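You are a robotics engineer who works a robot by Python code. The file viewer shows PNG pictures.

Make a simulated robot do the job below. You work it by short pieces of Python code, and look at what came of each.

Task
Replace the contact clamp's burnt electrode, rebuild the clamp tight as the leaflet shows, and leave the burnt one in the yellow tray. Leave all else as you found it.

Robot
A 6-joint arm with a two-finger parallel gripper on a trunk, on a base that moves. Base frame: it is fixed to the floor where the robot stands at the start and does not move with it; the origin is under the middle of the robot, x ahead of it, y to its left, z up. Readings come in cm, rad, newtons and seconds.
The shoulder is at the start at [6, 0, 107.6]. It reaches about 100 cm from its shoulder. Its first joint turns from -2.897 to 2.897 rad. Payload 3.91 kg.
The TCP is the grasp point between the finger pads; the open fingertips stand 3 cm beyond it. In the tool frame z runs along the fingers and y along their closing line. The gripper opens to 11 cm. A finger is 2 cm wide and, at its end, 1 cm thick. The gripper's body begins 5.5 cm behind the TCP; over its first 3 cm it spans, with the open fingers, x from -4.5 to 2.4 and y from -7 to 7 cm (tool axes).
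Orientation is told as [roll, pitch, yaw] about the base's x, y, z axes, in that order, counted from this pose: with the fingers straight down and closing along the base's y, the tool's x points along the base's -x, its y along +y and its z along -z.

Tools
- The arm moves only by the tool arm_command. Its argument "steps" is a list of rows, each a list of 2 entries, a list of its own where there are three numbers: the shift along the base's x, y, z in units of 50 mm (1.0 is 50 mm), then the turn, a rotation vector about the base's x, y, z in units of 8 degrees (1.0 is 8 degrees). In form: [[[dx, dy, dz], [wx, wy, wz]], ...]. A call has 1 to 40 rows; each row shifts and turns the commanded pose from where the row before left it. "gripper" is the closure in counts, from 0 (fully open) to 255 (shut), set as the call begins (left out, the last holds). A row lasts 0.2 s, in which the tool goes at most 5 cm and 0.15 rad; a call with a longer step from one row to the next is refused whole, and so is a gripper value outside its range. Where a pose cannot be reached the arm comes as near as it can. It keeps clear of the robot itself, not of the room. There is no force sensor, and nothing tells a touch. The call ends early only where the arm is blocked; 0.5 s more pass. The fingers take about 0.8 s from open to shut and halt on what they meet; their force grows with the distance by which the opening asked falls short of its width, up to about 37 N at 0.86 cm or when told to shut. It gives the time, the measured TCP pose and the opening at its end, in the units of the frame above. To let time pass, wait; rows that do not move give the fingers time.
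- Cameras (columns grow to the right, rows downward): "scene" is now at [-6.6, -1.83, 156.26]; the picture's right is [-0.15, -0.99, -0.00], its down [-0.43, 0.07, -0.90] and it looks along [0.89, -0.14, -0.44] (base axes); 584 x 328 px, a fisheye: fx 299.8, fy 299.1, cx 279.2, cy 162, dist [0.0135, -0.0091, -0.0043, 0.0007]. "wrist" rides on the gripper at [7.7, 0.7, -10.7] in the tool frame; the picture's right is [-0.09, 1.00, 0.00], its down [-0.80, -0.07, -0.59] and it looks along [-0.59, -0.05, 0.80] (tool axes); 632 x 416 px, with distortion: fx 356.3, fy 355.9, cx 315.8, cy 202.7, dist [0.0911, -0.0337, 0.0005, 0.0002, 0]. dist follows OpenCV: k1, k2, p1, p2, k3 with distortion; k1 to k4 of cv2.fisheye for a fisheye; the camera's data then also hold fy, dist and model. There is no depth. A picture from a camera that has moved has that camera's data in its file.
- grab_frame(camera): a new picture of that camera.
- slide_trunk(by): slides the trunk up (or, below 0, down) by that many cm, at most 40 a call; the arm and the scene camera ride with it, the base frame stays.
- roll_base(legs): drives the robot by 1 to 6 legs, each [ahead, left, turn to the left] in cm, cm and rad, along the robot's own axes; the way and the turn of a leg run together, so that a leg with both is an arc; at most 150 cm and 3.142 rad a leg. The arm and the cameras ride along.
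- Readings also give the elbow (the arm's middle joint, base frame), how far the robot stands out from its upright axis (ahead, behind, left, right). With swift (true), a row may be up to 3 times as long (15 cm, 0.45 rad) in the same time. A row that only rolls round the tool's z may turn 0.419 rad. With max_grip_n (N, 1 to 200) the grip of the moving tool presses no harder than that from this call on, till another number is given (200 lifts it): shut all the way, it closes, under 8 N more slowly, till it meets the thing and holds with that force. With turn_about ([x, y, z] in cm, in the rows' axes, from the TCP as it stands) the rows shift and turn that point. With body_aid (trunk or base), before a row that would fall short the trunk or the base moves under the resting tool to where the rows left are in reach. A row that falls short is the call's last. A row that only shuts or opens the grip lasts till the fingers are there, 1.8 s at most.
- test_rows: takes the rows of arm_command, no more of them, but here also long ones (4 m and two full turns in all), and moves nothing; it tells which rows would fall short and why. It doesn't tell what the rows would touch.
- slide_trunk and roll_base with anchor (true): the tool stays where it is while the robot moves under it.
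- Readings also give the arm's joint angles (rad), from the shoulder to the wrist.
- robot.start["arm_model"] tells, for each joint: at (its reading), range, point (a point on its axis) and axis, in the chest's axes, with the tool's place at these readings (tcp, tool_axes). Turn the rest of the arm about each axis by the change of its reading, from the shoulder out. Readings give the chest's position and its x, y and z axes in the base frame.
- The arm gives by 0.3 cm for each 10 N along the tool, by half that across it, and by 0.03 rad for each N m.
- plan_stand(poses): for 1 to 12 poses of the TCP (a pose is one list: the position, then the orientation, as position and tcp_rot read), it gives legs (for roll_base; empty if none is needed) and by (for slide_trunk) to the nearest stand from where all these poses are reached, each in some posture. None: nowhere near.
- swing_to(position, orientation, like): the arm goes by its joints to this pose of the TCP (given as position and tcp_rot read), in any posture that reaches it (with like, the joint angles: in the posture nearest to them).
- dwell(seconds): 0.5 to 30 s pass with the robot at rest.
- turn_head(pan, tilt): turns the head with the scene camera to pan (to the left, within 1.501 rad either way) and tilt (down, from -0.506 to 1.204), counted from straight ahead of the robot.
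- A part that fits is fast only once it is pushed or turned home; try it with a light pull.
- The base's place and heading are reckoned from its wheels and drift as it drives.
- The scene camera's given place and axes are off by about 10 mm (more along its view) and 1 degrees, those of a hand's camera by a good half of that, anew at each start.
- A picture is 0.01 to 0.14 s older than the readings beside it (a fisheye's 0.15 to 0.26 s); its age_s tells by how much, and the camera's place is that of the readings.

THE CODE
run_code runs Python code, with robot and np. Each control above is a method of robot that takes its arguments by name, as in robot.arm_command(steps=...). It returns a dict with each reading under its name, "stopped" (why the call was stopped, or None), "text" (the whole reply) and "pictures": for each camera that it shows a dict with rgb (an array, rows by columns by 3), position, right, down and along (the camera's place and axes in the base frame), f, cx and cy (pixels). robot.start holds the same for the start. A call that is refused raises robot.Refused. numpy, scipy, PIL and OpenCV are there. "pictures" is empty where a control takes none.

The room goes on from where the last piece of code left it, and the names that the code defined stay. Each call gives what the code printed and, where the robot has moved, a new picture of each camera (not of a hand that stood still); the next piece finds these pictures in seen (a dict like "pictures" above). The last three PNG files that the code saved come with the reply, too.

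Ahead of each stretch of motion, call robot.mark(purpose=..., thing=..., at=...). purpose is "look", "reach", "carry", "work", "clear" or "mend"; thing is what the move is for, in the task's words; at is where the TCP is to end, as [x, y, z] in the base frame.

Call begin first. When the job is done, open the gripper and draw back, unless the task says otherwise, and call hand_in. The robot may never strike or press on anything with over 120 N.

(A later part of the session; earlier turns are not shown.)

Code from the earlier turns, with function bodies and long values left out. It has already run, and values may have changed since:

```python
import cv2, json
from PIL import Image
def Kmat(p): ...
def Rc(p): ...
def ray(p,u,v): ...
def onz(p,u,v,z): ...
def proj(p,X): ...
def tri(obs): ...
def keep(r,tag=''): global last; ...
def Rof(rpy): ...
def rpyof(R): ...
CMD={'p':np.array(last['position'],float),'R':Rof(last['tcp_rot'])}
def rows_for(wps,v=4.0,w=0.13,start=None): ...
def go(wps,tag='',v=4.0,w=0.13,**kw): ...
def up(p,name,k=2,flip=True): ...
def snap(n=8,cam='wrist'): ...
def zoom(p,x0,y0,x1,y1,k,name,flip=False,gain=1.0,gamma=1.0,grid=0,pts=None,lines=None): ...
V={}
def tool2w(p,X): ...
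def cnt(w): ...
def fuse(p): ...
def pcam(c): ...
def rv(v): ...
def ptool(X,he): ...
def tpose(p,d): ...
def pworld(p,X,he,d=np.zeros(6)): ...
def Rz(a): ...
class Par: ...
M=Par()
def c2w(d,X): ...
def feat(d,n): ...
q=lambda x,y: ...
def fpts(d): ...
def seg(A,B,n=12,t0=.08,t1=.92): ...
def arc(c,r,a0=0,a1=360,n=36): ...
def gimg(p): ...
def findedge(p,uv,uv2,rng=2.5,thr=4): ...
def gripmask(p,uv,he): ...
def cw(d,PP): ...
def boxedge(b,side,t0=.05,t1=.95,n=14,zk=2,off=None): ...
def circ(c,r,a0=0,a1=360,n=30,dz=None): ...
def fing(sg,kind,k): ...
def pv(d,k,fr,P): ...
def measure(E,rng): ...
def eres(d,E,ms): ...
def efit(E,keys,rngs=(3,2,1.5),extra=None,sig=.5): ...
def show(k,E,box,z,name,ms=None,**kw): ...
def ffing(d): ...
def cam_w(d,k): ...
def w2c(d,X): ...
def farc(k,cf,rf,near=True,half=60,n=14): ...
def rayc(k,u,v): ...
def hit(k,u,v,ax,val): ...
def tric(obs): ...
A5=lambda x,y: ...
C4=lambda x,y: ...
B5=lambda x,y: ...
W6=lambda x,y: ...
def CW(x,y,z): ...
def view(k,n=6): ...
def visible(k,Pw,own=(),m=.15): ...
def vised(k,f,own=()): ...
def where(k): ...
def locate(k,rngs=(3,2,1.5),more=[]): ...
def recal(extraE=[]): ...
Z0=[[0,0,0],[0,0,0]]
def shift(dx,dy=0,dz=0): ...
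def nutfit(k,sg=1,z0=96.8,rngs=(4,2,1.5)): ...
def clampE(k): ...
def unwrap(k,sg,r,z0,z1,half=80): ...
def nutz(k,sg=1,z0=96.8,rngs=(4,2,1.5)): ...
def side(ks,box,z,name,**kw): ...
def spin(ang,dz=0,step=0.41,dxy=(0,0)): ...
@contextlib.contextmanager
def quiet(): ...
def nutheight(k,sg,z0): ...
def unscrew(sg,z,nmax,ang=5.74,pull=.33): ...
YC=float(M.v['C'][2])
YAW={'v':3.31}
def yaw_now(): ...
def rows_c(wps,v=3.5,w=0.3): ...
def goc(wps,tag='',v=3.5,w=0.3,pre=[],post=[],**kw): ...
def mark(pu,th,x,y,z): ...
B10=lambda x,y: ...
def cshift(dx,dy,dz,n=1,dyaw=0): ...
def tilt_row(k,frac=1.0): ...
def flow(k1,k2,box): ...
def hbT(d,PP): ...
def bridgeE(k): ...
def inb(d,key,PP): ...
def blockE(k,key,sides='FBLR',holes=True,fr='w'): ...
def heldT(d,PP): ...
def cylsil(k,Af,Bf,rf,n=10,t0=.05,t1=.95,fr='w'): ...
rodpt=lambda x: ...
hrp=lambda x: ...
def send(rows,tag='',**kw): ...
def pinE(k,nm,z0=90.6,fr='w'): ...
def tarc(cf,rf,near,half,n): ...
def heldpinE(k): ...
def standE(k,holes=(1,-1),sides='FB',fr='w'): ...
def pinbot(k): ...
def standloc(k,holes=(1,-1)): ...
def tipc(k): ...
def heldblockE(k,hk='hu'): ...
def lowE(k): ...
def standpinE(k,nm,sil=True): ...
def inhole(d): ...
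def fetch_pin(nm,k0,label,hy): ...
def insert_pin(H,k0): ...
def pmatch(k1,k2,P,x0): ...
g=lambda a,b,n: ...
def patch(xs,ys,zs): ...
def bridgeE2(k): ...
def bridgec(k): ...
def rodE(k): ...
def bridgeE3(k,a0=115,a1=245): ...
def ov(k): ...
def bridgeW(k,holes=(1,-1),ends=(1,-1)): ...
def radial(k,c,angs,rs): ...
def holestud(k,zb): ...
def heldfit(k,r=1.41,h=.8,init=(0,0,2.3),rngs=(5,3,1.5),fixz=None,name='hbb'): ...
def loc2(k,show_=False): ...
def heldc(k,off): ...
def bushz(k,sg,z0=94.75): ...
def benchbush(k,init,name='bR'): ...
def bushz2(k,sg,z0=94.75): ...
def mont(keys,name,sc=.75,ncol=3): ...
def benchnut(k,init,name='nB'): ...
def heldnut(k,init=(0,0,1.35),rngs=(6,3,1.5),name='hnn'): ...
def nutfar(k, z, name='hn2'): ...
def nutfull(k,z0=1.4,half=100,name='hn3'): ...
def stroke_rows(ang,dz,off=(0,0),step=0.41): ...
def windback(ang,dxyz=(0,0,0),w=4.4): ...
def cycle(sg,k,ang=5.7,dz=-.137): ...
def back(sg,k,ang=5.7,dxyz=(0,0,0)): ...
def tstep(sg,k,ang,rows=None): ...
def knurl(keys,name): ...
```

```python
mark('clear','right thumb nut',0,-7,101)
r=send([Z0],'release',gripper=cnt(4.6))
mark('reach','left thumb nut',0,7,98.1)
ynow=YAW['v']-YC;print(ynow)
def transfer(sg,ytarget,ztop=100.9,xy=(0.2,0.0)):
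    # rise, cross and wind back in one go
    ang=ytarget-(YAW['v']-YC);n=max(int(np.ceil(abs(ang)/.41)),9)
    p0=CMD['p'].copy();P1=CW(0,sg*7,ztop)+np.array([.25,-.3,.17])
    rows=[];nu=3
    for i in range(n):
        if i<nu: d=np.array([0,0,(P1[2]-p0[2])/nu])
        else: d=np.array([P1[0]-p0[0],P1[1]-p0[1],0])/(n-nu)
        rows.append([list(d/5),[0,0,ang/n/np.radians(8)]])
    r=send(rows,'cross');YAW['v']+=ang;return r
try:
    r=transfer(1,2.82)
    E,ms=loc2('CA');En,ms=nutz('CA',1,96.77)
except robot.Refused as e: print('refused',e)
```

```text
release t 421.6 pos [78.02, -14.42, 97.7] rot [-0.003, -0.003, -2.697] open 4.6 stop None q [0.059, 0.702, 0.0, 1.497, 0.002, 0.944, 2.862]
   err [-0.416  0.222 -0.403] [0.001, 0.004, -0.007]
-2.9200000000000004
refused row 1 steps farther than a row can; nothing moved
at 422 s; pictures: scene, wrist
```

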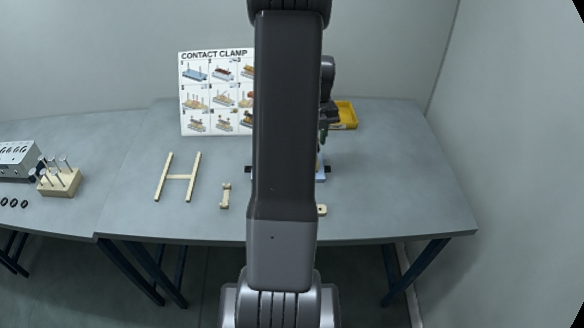

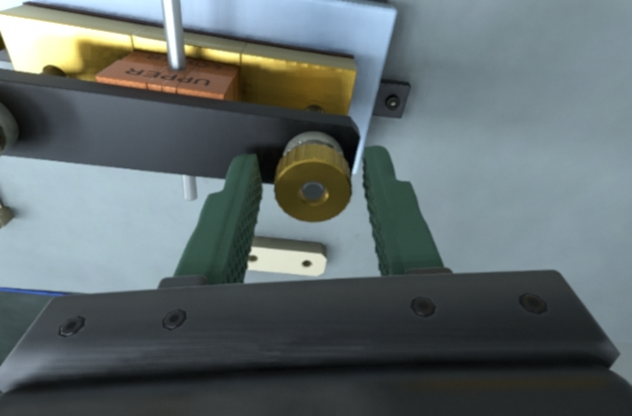

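```python
def transfer(sg,ytarget,ztop=100.9,nu=3,nc=8):
    ang=ytarget-(YAW['v']-YC)
    p0=CMD['p'].copy();P1=CW(0,sg*7,ztop)+np.array([.27,-.3,.17])
    w=np.sign(ang)*min(.148,abs(ang)/(nu+nc));rows=[]
    for i in range(nu+nc):
        d=np.array([0,0,(P1[2]-p0[2])/nu]) if i<nu else np.array([P1[0]-p0[0],P1[1]-p0[1],0])/nc
        rows.append([list(d/5),[0,0,w/np.radians(8)]])
    rest=ang-w*(nu+nc)
    if abs(rest)>1e-3: rows+=spin(rest)
    r=send(rows,'cross');YAW['v']+=ang;return r
r=transfer(1,2.9)
E,ms=loc2('CA');En,ms=nutz('CA',1,96.77);z=M.v['nz'].copy()
side(['CA'],(200,0,632,260),3,'b.png')
```

```text
cross t 426.5 pos [74.83, -0.84, 100.75] rot [0.001, -0.002, 3.121] open 4.6 stop None q [-0.222, 0.641, 0.0, 1.503, 0.0, 0.998, -2.676]
   err [-0.323  0.29  -0.32 ] [-0.001, 0.002, -0.009]
CA TCP in clamp [ -0.031   7.035 100.739] tip [-0.037  7.033 97.739] rpy [0.001, -0.0017, 2.8921] true-cmd [-0.308  0.327 -0.331]
n 33 med 0.2 rms 0.39
   nz 96.7867 +- 0.012
   nz2 95.459 +- 0.026
at 426 s; pictures: scene, wrist, b.png
```

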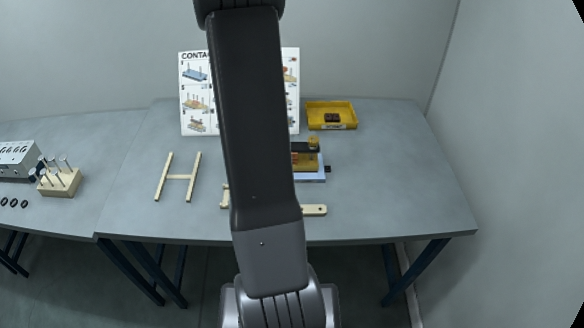

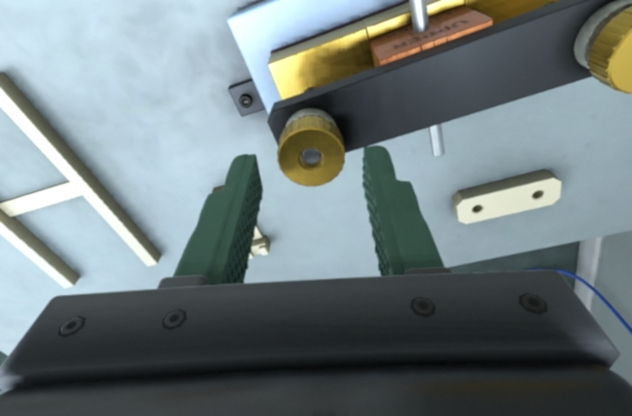

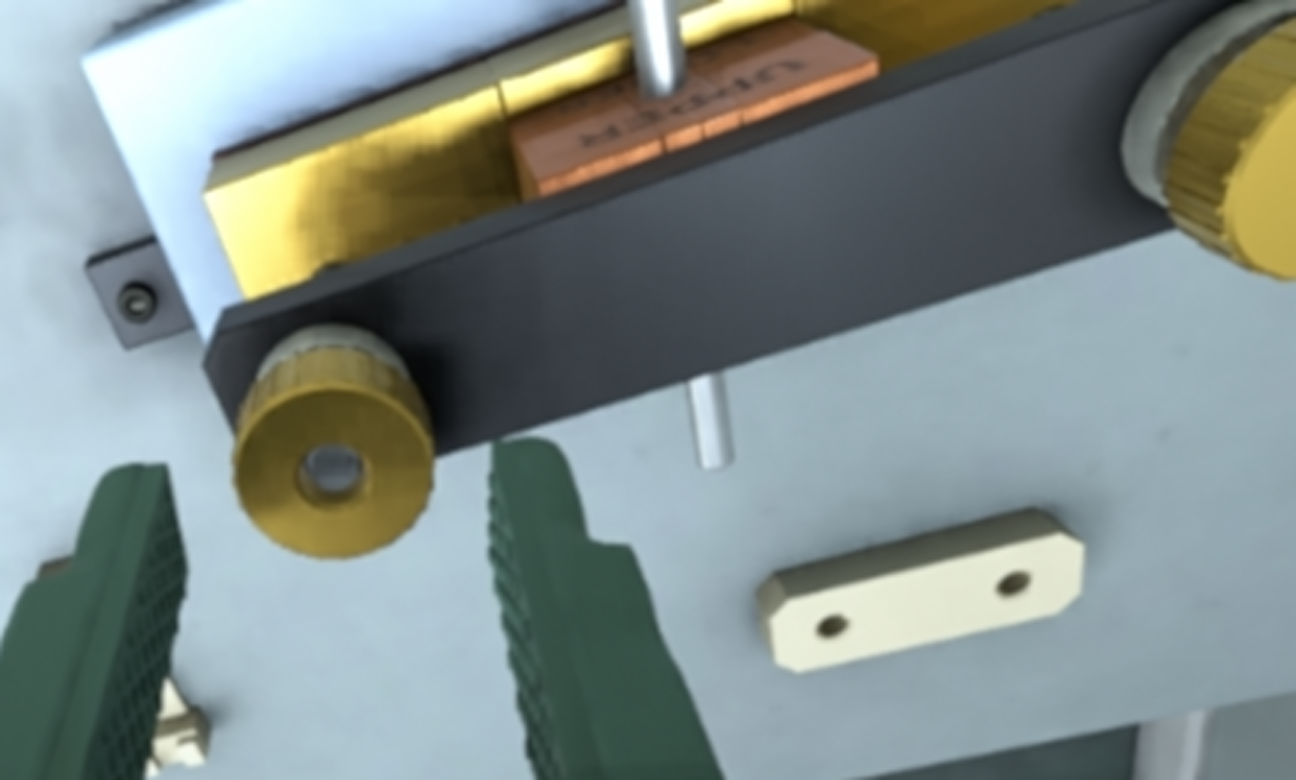

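```python
r=send(cshift(.03,-.02,-2.8,2),'down')
E,ms=loc2('CB');t=tipc('CB')
if np.hypot(t[0],t[1]-7)<.2:
    mark('work','left thumb nut',0,7,98.05)
    r=send([Z0],'grip',gripper=255);view('CC',4)
    r=tstep(1,'CD',1.5)
    knurl(['CC','CD'],'a.png');side(['CC','CD'],(245,110,380,240),5,'b.png')
```

```text
down t 427.4 pos [74.98, -0.69, 97.96] rot [0.001, -0.002, 3.12] open 4.6 stop None q [-0.222, 0.688, 0.0, 1.52, 0.0, 0.934, -2.674]
   err [-0.207  0.453 -0.31 ] [-0.001, 0.002, -0.01]
CB TCP in clamp [ 0.097  7.099 97.951] tip [ 0.091  7.093 94.951] rpy [0.0024, -0.0013, 2.8908] true-cmd [-0.232  0.431 -0.319]
grip t 428.3 pos [74.99, -0.95, 98.08] rot [0.003, -0.002, 3.12] open 3.11 stop None q [-0.222, 0.688, 0.0, 1.52, 0.0, 0.935, -2.676]
   err [-0.197  0.193 -0.19 ] [-0.003, 0.002, -0.01]
tighten t 429.7 pos [74.9, -0.8, 97.99] rot [0.0, -0.002, 1.63] open 3.03 stop None q [-0.22, 0.686, 0.0, 1.524, 0.002, 0.93, -1.187]
   err [-0.287  0.343 -0.244] [0.002, 0.0, 0.0]
   nut top 96.829 tip [-0.02  7.03 95.01]
at 430 s; pictures: scene, wrist, a.png, b.png
```

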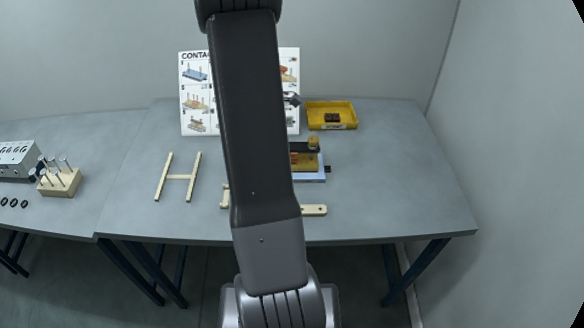

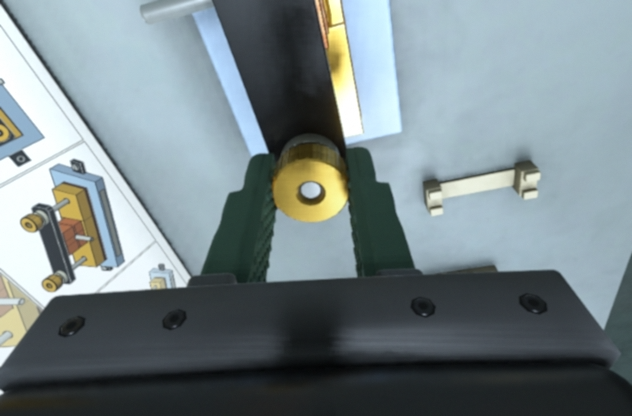

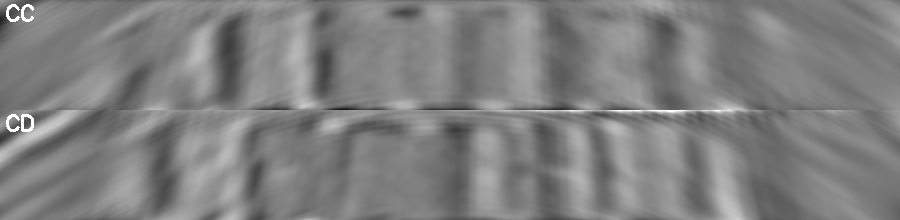

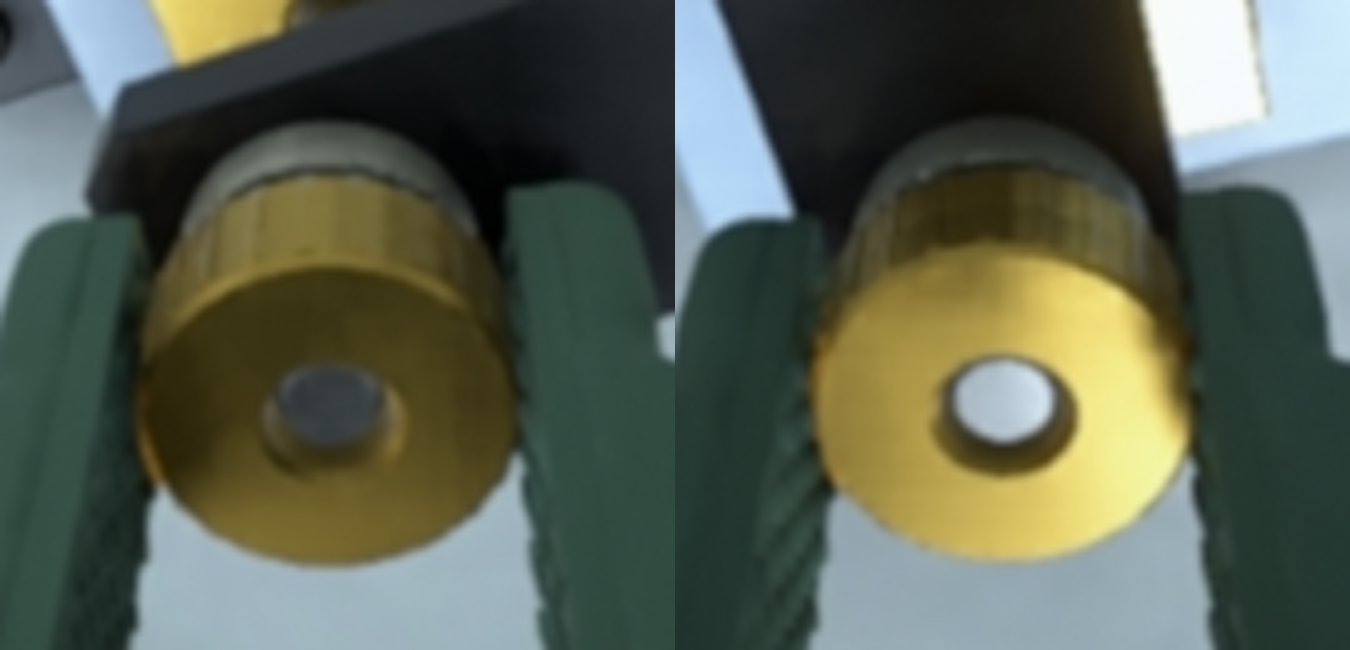

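```python
r=tstep(1,'CE',0.393)
knurl(['CC','CD','CE'],'a.png');side(['CD','CE'],(245,110,380,240),5,'b.png')
```

```text
tighten t 430.4 pos [74.9, -0.81, 97.98] rot [0.001, -0.002, 1.237] open 3.03 stop None q [-0.22, 0.686, 0.0, 1.525, 0.002, 0.929, -0.794]
   err [-0.287  0.333 -0.245] [0.002, 0.0, 0.0]
   nut top 96.79 tip [-0.02  7.05 94.97]
at 430 s; pictures: scene, wrist, a.png, b.png
```

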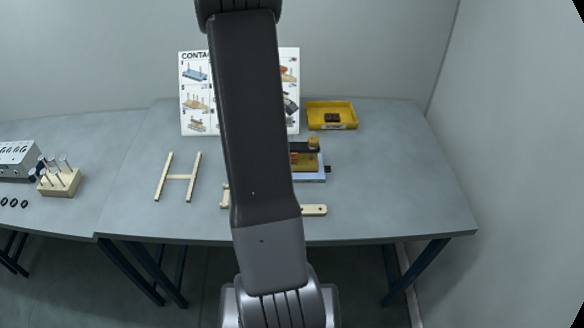

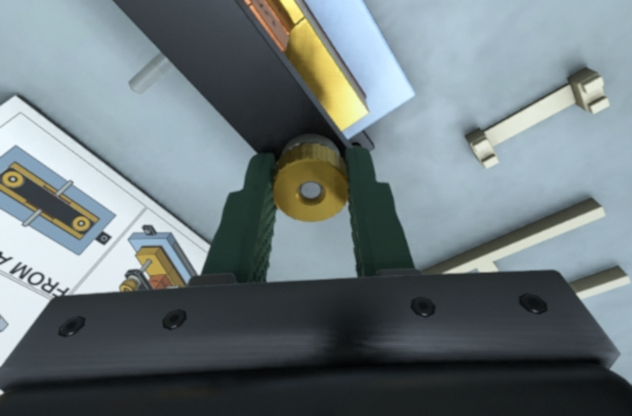

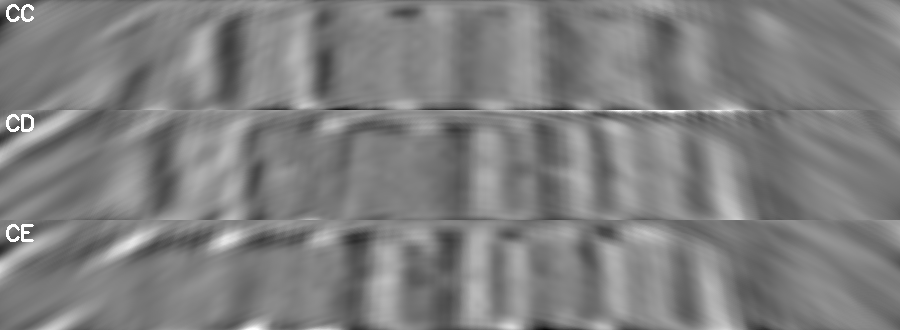

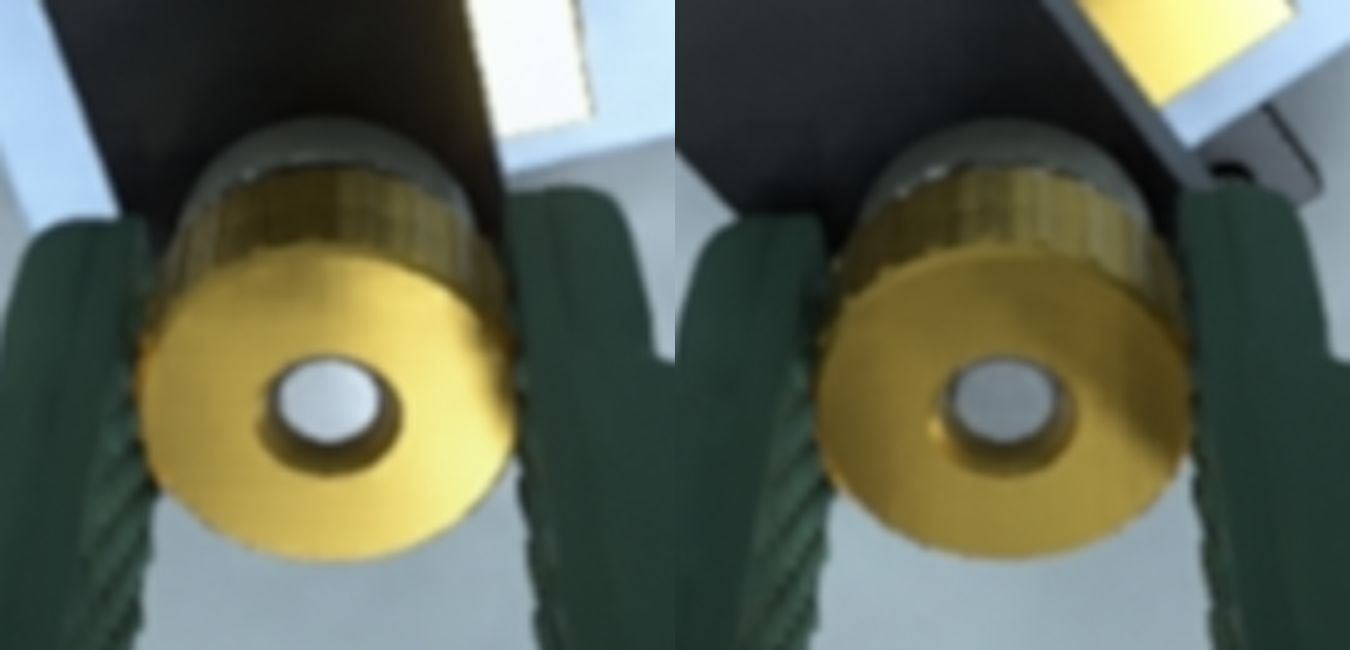

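```python
r=tstep(1,'CF',0.916)
knurl(['CD','CE','CF'],'a.png');side(['CE','CF'],(245,110,380,240),5,'b.png')
```

```text
tighten t 431.6 pos [74.84, -0.74, 97.95] rot [0.0, 0.002, 0.326] open 3.12 stop None q [-0.222, 0.686, 0.0, 1.525, 0.0, 0.93, 0.12]
   err [-0.347  0.403 -0.253] [-0.001, 0.002, 0.005]
   nut top 96.728 tip [-0.14  7.01 94.92]
at 432 s; pictures: scene, wrist, a.png, b.png
```

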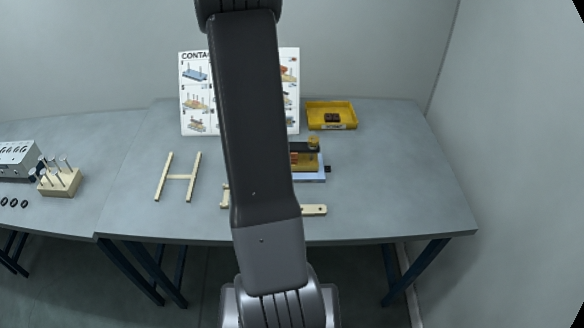

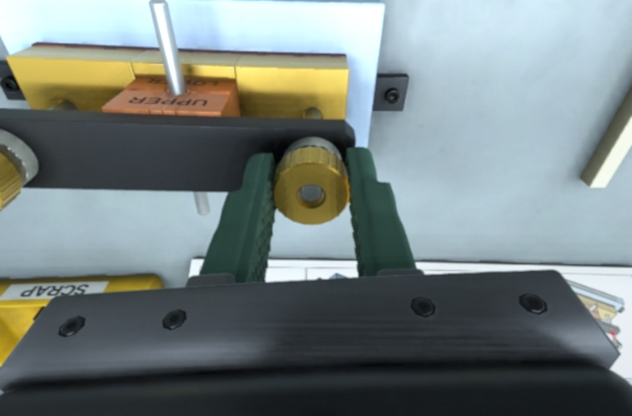

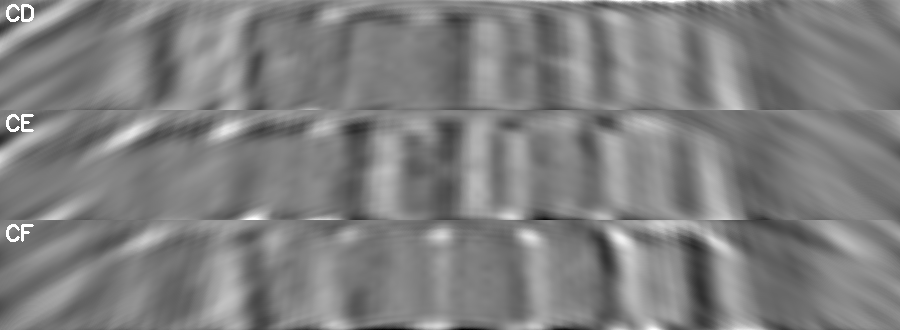

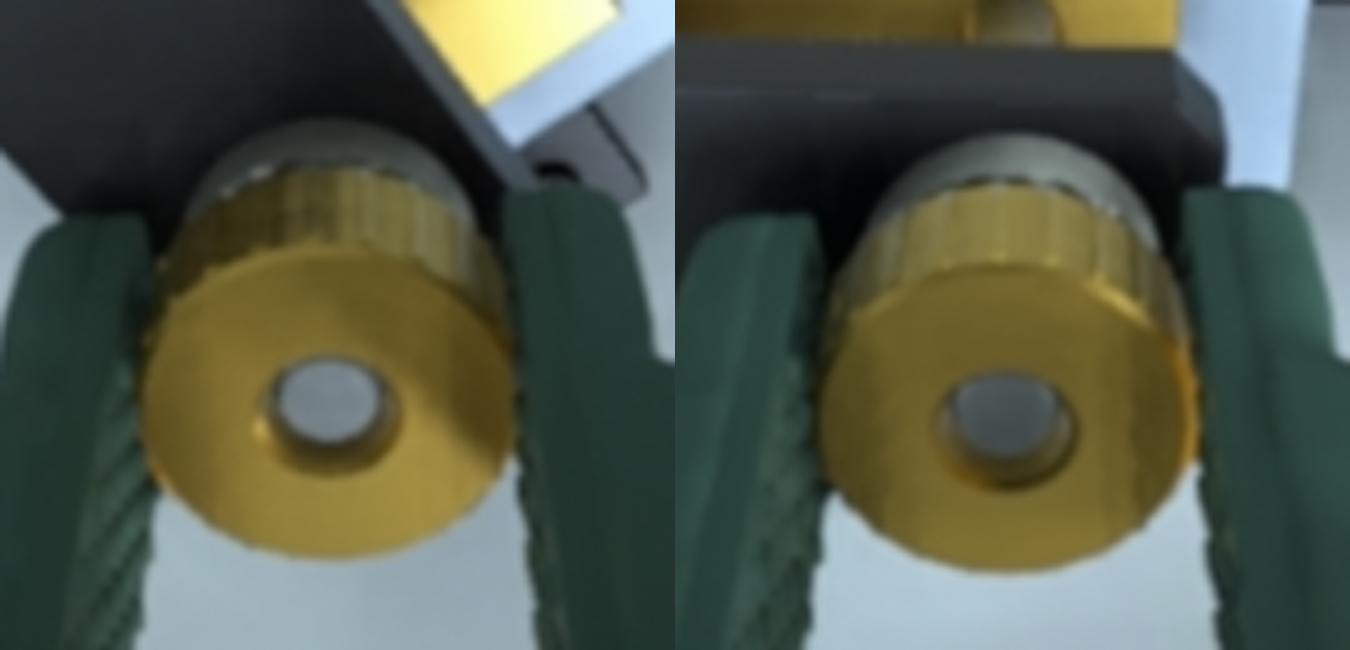

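```python
def knurlw(keys,sg,name,ztop=96.73,a0=None):
    ims=[]
    if a0 is None:
        o=w2c(M.v,cam_w(M.v,keys[0]))[0]-[0,sg*7,0];a0=np.arctan2(o[1],o[0])
    for k in keys:
        # centre of the nut from its far rim in this picture, so that pose errors drop out
        t,R=tpose(V[k],M.v['d'+k]);dep=w2c(M.v,t)[0][2]-ztop;o=nutfar(k,dep);c=w2c(M.v,t+R@[o[0],o[1],dep])[0]
        A,Z=np.meshgrid(a0+np.radians(np.linspace(-75,75,900)),np.linspace(ztop+.1,ztop-1.3,110))
        P=np.stack([c[0]+1.59*np.cos(A),c[1]+1.59*np.sin(A),Z],-1).reshape(-1,3)
        uv=pv(M.v,k,'w',c2w(M.v,P)).reshape(110,900,2).astype(np.float32)
        im=cv2.remap(V[k]['f32'].astype(np.float32),uv[...,0],uv[...,1],cv2.INTER_CUBIC).mean(2)
        im=im-cv2.GaussianBlur(im,(0,0),25,sigmaY=3);im=np.clip(128+im*7,0,255).astype(np.uint8).copy()
        cv2.putText(im,k,(5,20),0,.7,255,2);ims.append(im)
    Image.fromarray(np.vstack(ims)).save(name)
r=tstep(1,'CG',0.16)
knurlw(['CF','CG'],1,'a.png');side(['CF','CG'],(245,110,380,240),5,'b.png')
```

```text
tighten t 432.2 pos [74.94, -0.73, 97.95] rot [-0.003, 0.004, 0.157] open 3.08 stop None q [-0.222, 0.689, 0.0, 1.52, 0.0, 0.937, 0.29]
   err [-0.247  0.413 -0.249] [-0.004, 0.003, -0.004]
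   nut top 96.698 tip [-0.04  7.04 94.89]
at 432 s; pictures: scene, wrist, a.png, b.png
```

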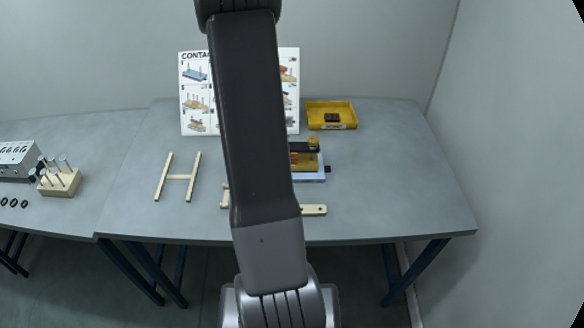

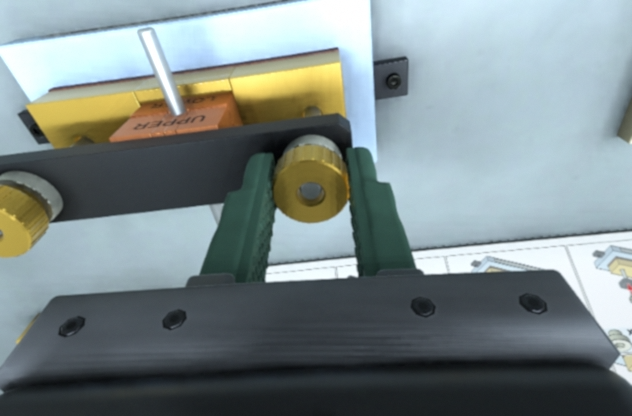

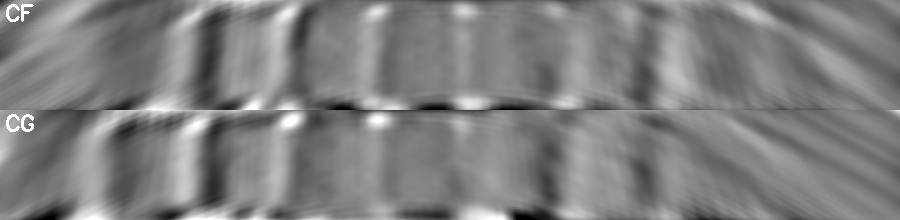

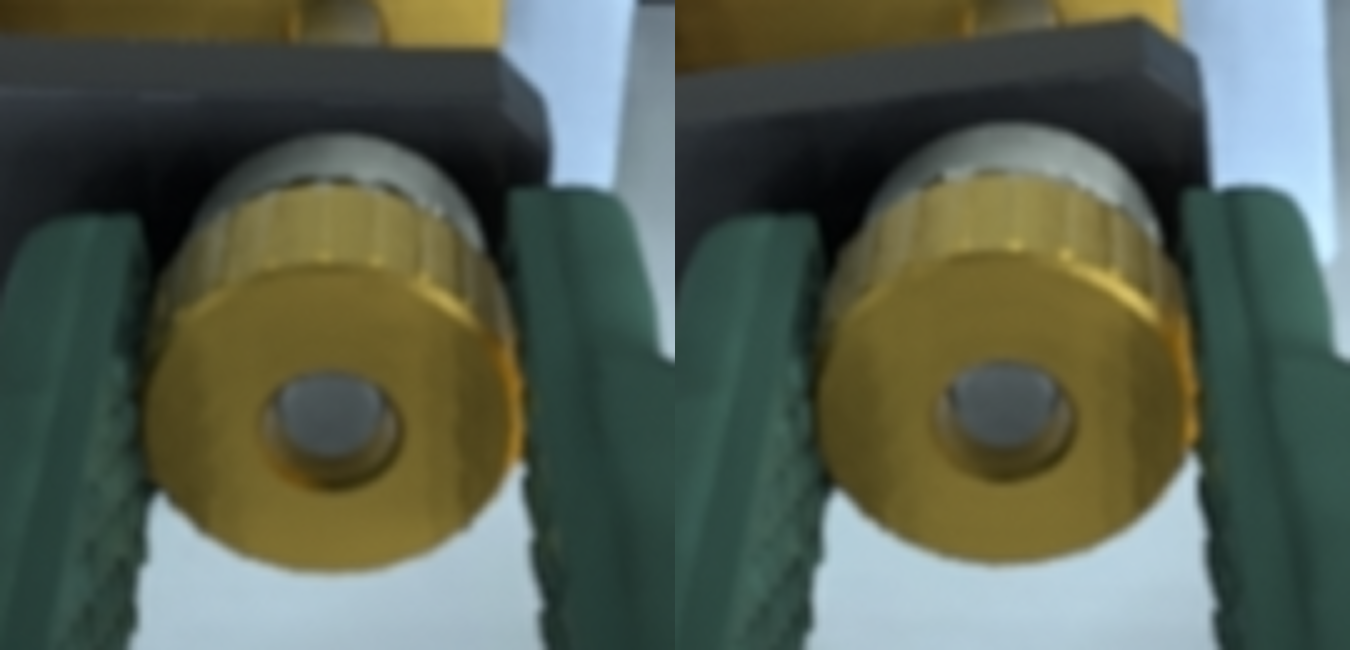

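```python
r=tstep(1,'CH',0.58,rows=4)
knurlw(['CF','CG','CH'],1,'a.png',a0=np.pi-.3);side(['CG','CH'],(245,110,380,240),5,'b.png')
```

```text
tighten t 433.3 pos [74.94, -0.72, 97.93] rot [-0.001, 0.0, -0.43] open 3.08 stop None q [-0.222, 0.688, 0.0, 1.522, -0.002, 0.932, 0.876]
   err [-0.247  0.423 -0.255] [-0.001, 0.0, -0.011]
   nut top 96.736 tip [-0.03  7.04 94.93]
at 433 s; pictures: scene, wrist, a.png, b.png
```

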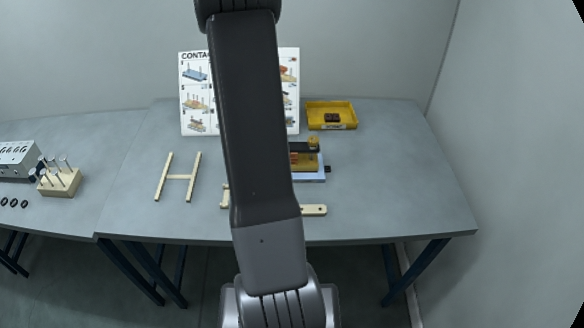

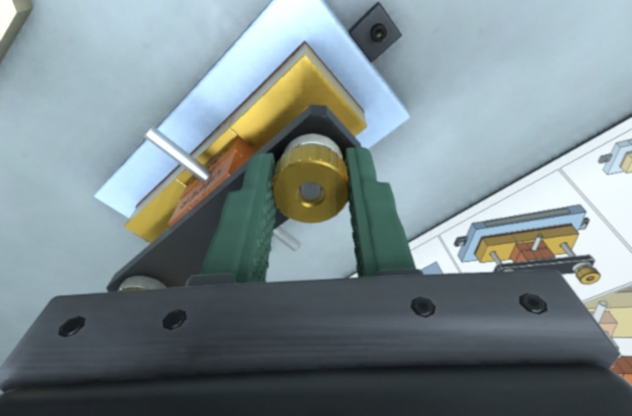

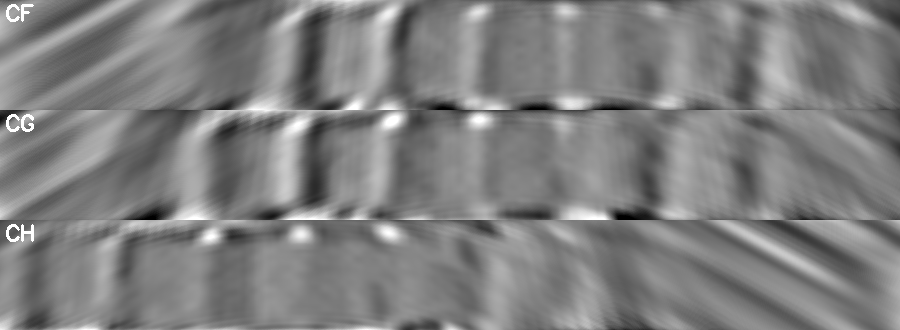

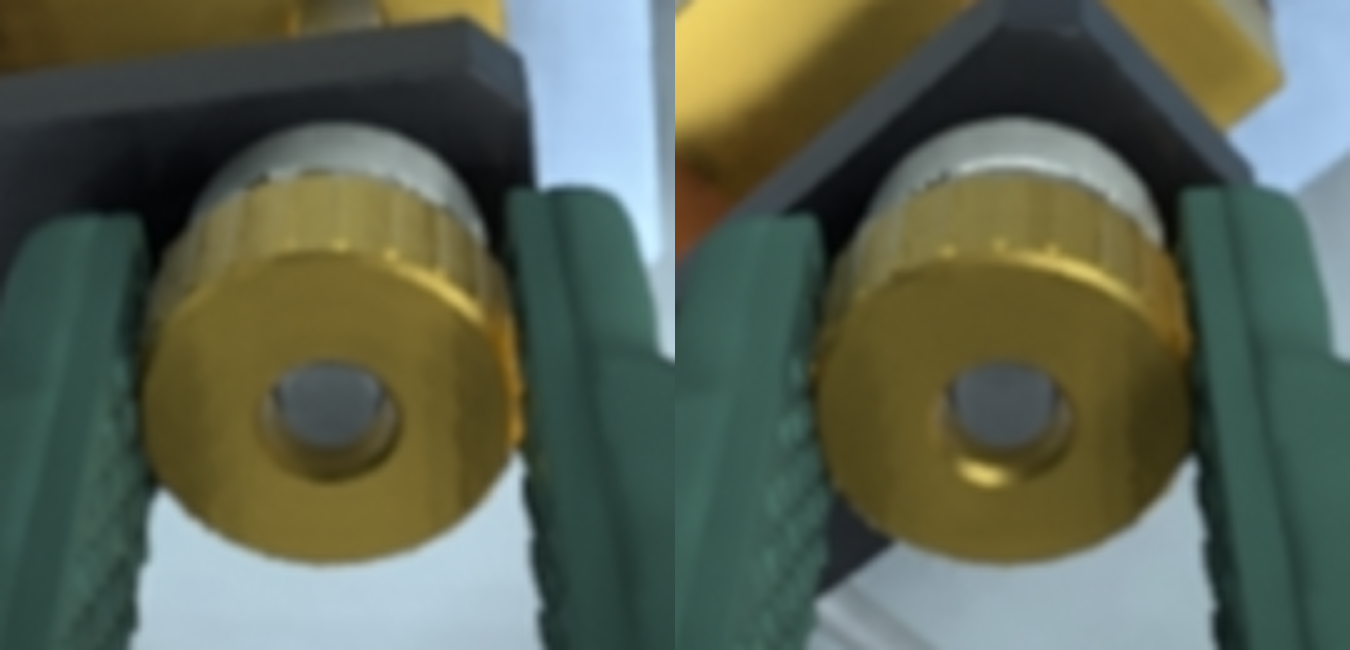

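```python
mark('clear','left thumb nut',0,7,101)
r=send([Z0],'release',gripper=cnt(4.6))
mark('reach','right thumb nut',0,-7,98.0)
r=transfer(-1,0.45,nu=2,nc=6)
E,ms=loc2('CI');En,ms=nutz('CI',-1,96.68)
side(['CI'],(200,0,632,280),3,'b.png')
```

```text
release t 433.8 pos [74.94, -0.72, 97.91] rot [-0.002, 0.002, -0.432] open 4.66 stop None q [-0.222, 0.691, 0.0, 1.522, -0.002, 0.932, 0.878]
   err [-0.247  0.423 -0.275] [-0.001, 0.003, -0.013]
cross t 435.9 pos [77.9, -14.53, 100.71] rot [0.003, -0.001, 0.676] open 4.66 stop None q [0.059, 0.653, 0.0, 1.484, 0.002, 1.004, -0.508]
   err [-0.441  0.233 -0.36 ] [0.003, 0.001, -0.004]
CI TCP in clamp [ -0.23   -6.974 100.676] tip [-0.23  -6.963 97.676] rpy [0.0035, -0.0013, 0.4435] true-cmd [-0.499  0.273 -0.394]
n 36 med 0.22 rms 0.29
   nz 96.6292 +- 0.012
   nz2 95.432 +- 0.02
at 436 s; pictures: scene, wrist, b.png
```

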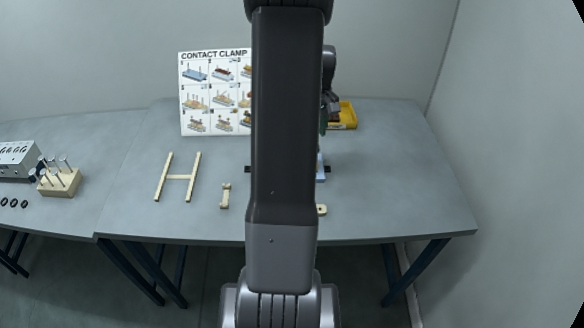

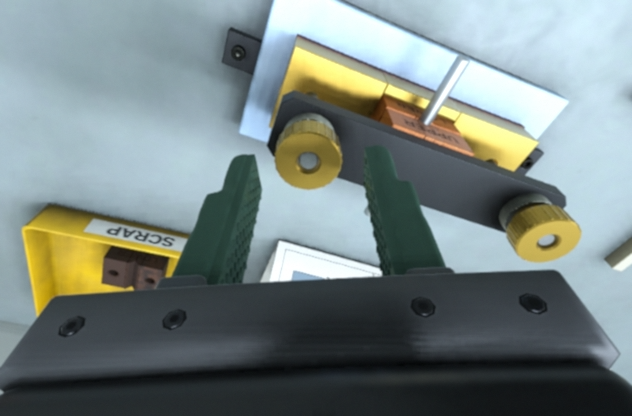

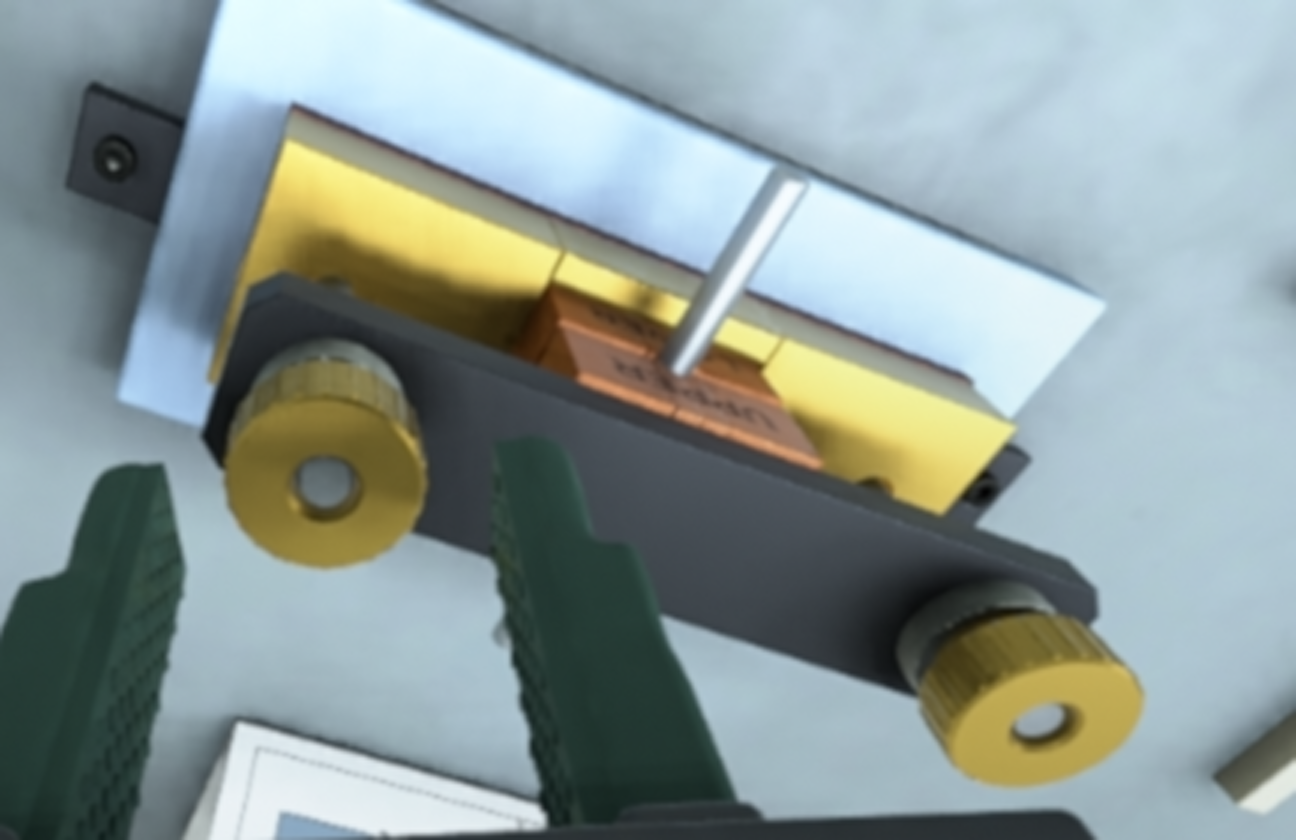

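```python
r=send(cshift(.17,-.03,-2.75,2),'down')
E,ms=loc2('CJ');t=tipc('CJ')
if np.hypot(t[0],t[1]+7)<.22:
    mark('work','right thumb nut',0,-7,97.95)
    r=send([Z0],'grip',gripper=255);nutheight('CK',-1,96.66)
    r=tstep(-1,'CL',0.393,rows=3)
    knurlw(['CJ','CK','CL'],-1,'a.png',ztop=96.66,a0=np.pi+.25);side(['CK','CL'],(245,110,380,240),5,'b.png')
```

```text
down t 436.6 pos [78.21, -14.54, 98.0] rot [0.0, 0.003, 0.669] open 4.66 stop None q [0.061, 0.702, 0.0, 1.497, 0.0, 0.942, -0.506]
   err [-0.304  0.213 -0.32 ] [-0.002, 0.002, -0.011]
CJ TCP in clamp [ 0.044 -7.086 97.915] tip [ 0.041 -7.083 94.915] rpy [0.0016, 0.0007, 0.4398] true-cmd [-0.379  0.217 -0.405]
grip t 437.6 pos [78.21, -14.34, 97.93] rot [0.004, 0.004, 0.671] open 3.05 stop None q [0.059, 0.703, 0.0, 1.492, 0.0, 0.949, -0.506]
   err [-0.304  0.413 -0.39 ] [0.001, 0.006, -0.009]
tighten t 438.8 pos [78.25, -14.34, 97.92] rot [0.001, 0.003, 0.287] open 3.12 stop None q [0.059, 0.7, 0.0, 1.496, 0.0, 0.944, -0.122]
   err [-0.264  0.413 -0.391] [0.0, 0.003, 0.0]
   nut top 96.642 tip [ 0.06 -7.01 94.97]
at 439 s; pictures: scene, wrist, a.png, b.png
```

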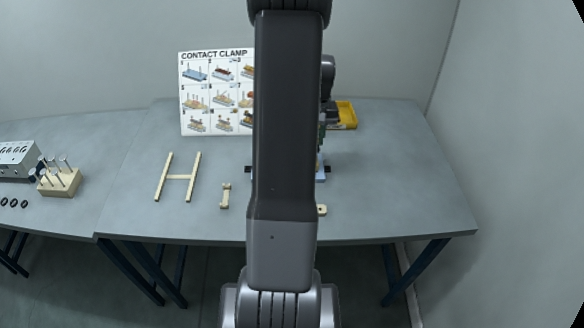

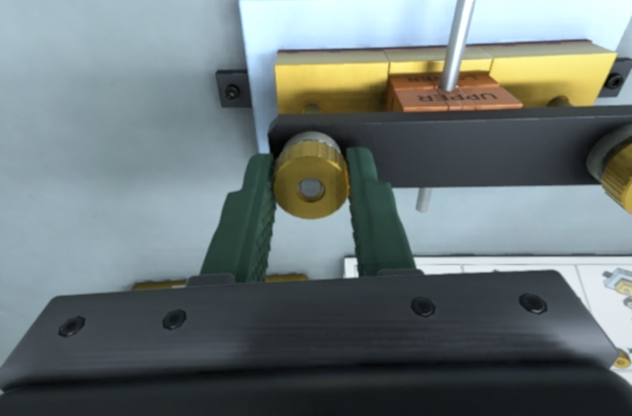

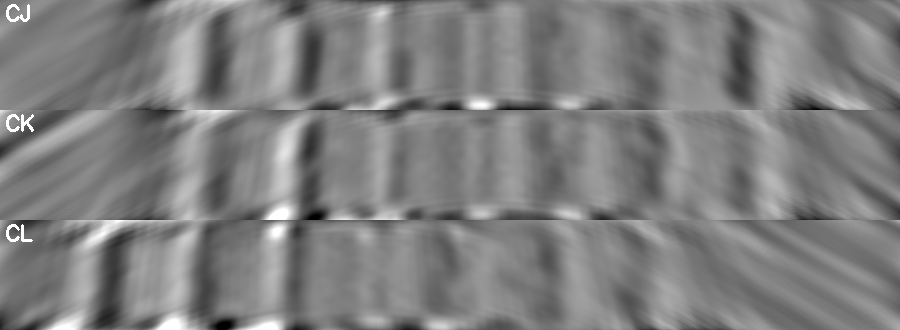

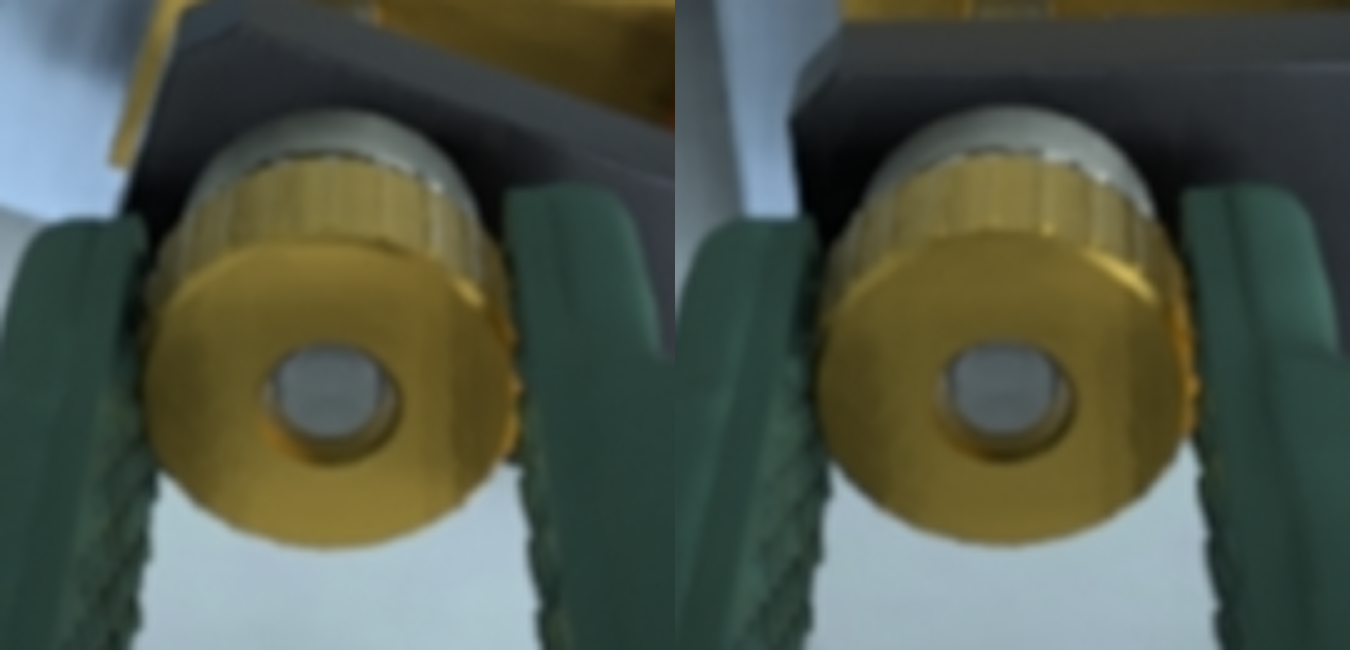

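```python
r=tstep(-1,'CM',0.654,rows=4)
knurlw(['CK','CL','CM'],-1,'a.png',ztop=96.66,a0=np.pi-.2);side(['CL','CM'],(245,110,380,240),5,'b.png')
```

```text
tighten t 439.9 pos [78.26, -14.4, 98.03] rot [-0.003, 0.007, -0.369] open 3.12 stop None q [0.061, 0.705, 0.0, 1.487, 0.002, 0.955, 0.532]
   err [-0.254  0.353 -0.265] [-0.0, 0.008, -0.002]
   nut top 96.607 tip [ 0.13 -7.12 94.95]
at 440 s; pictures: scene, wrist, a.png, b.png
```

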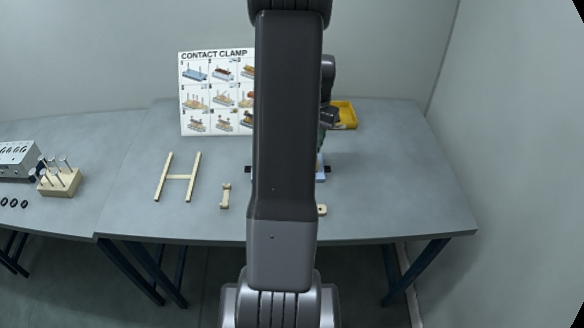

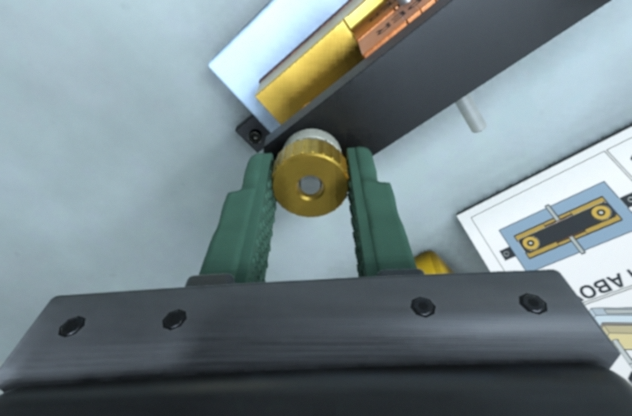

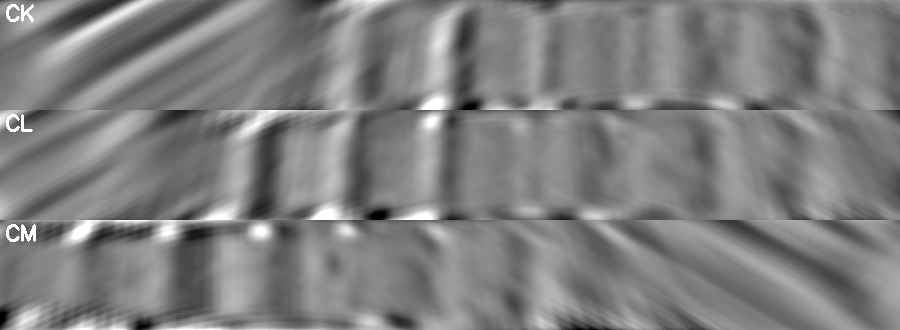

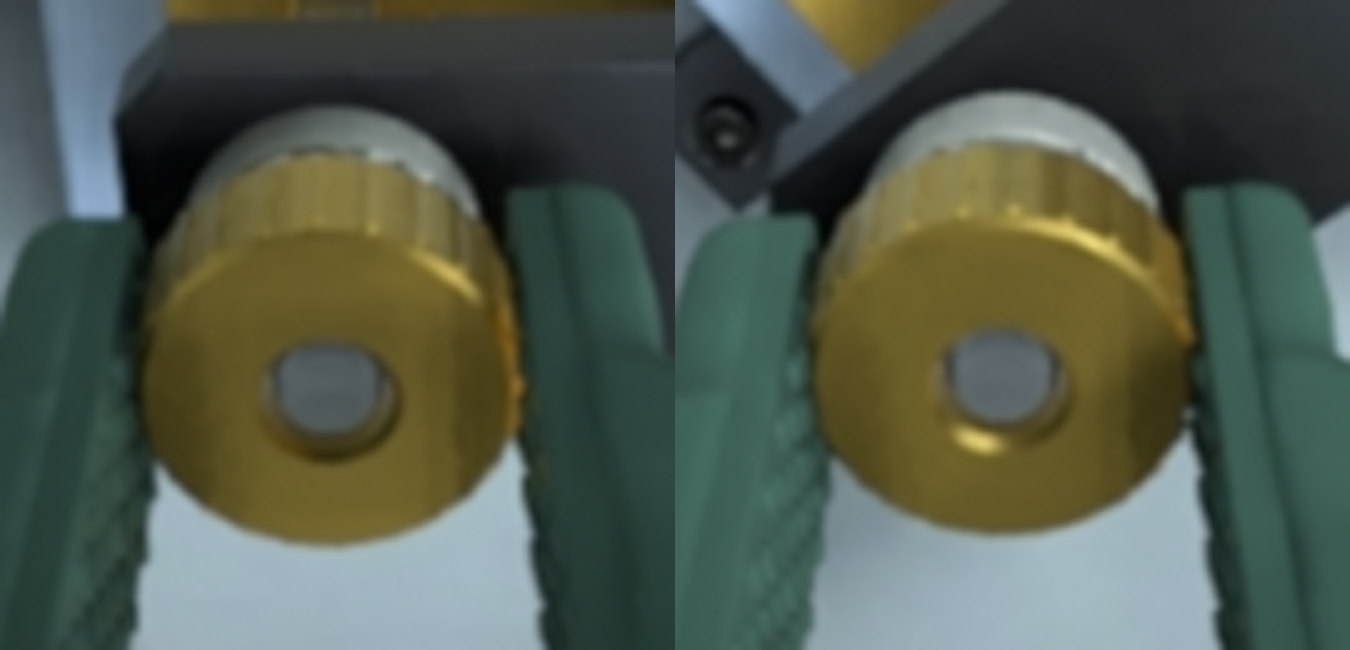

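```python
def topw(k,sg,ztop,N=300,Rr=1.75):
    t,R=tpose(V[k],M.v['d'+k]);dep=w2c(M.v,t)[0][2]-ztop;o=nutfar(k,dep);c=w2c(M.v,t+R@[o[0],o[1],dep])[0]
    X,Y=np.meshgrid(np.linspace(-Rr,Rr,N),np.linspace(Rr,-Rr,N))
    P=np.stack([c[0]+X,c[1]+Y,0*X+ztop],-1).reshape(-1,3)
    uv=pv(M.v,k,'w',c2w(M.v,P)).reshape(N,N,2).astype(np.float32)
    return cv2.remap(V[k]['f32'].astype(np.float32),uv[...,0],uv[...,1],cv2.INTER_CUBIC)
view('CM2',24);M.v['dCM2']=M.v['dCM'].copy()
ims=[];im2=[]
for k in ['CJ','CK','CL','CM2']:
    a=topw(k,-1,96.65,380);g=a[...,:2].mean(2);h=g-cv2.GaussianBlur(g,(0,0),14)
    ims.append(np.clip(a*1.4,0,255).astype(np.uint8));im2.append(np.repeat(np.clip(128+h*25,0,255).astype(np.uint8)[...,None],3,2))
Image.fromarray(np.vstack([np.hstack(ims),np.hstack(im2)])).save('a.png')
```

```text
at 440 s; pictures: a.png
```

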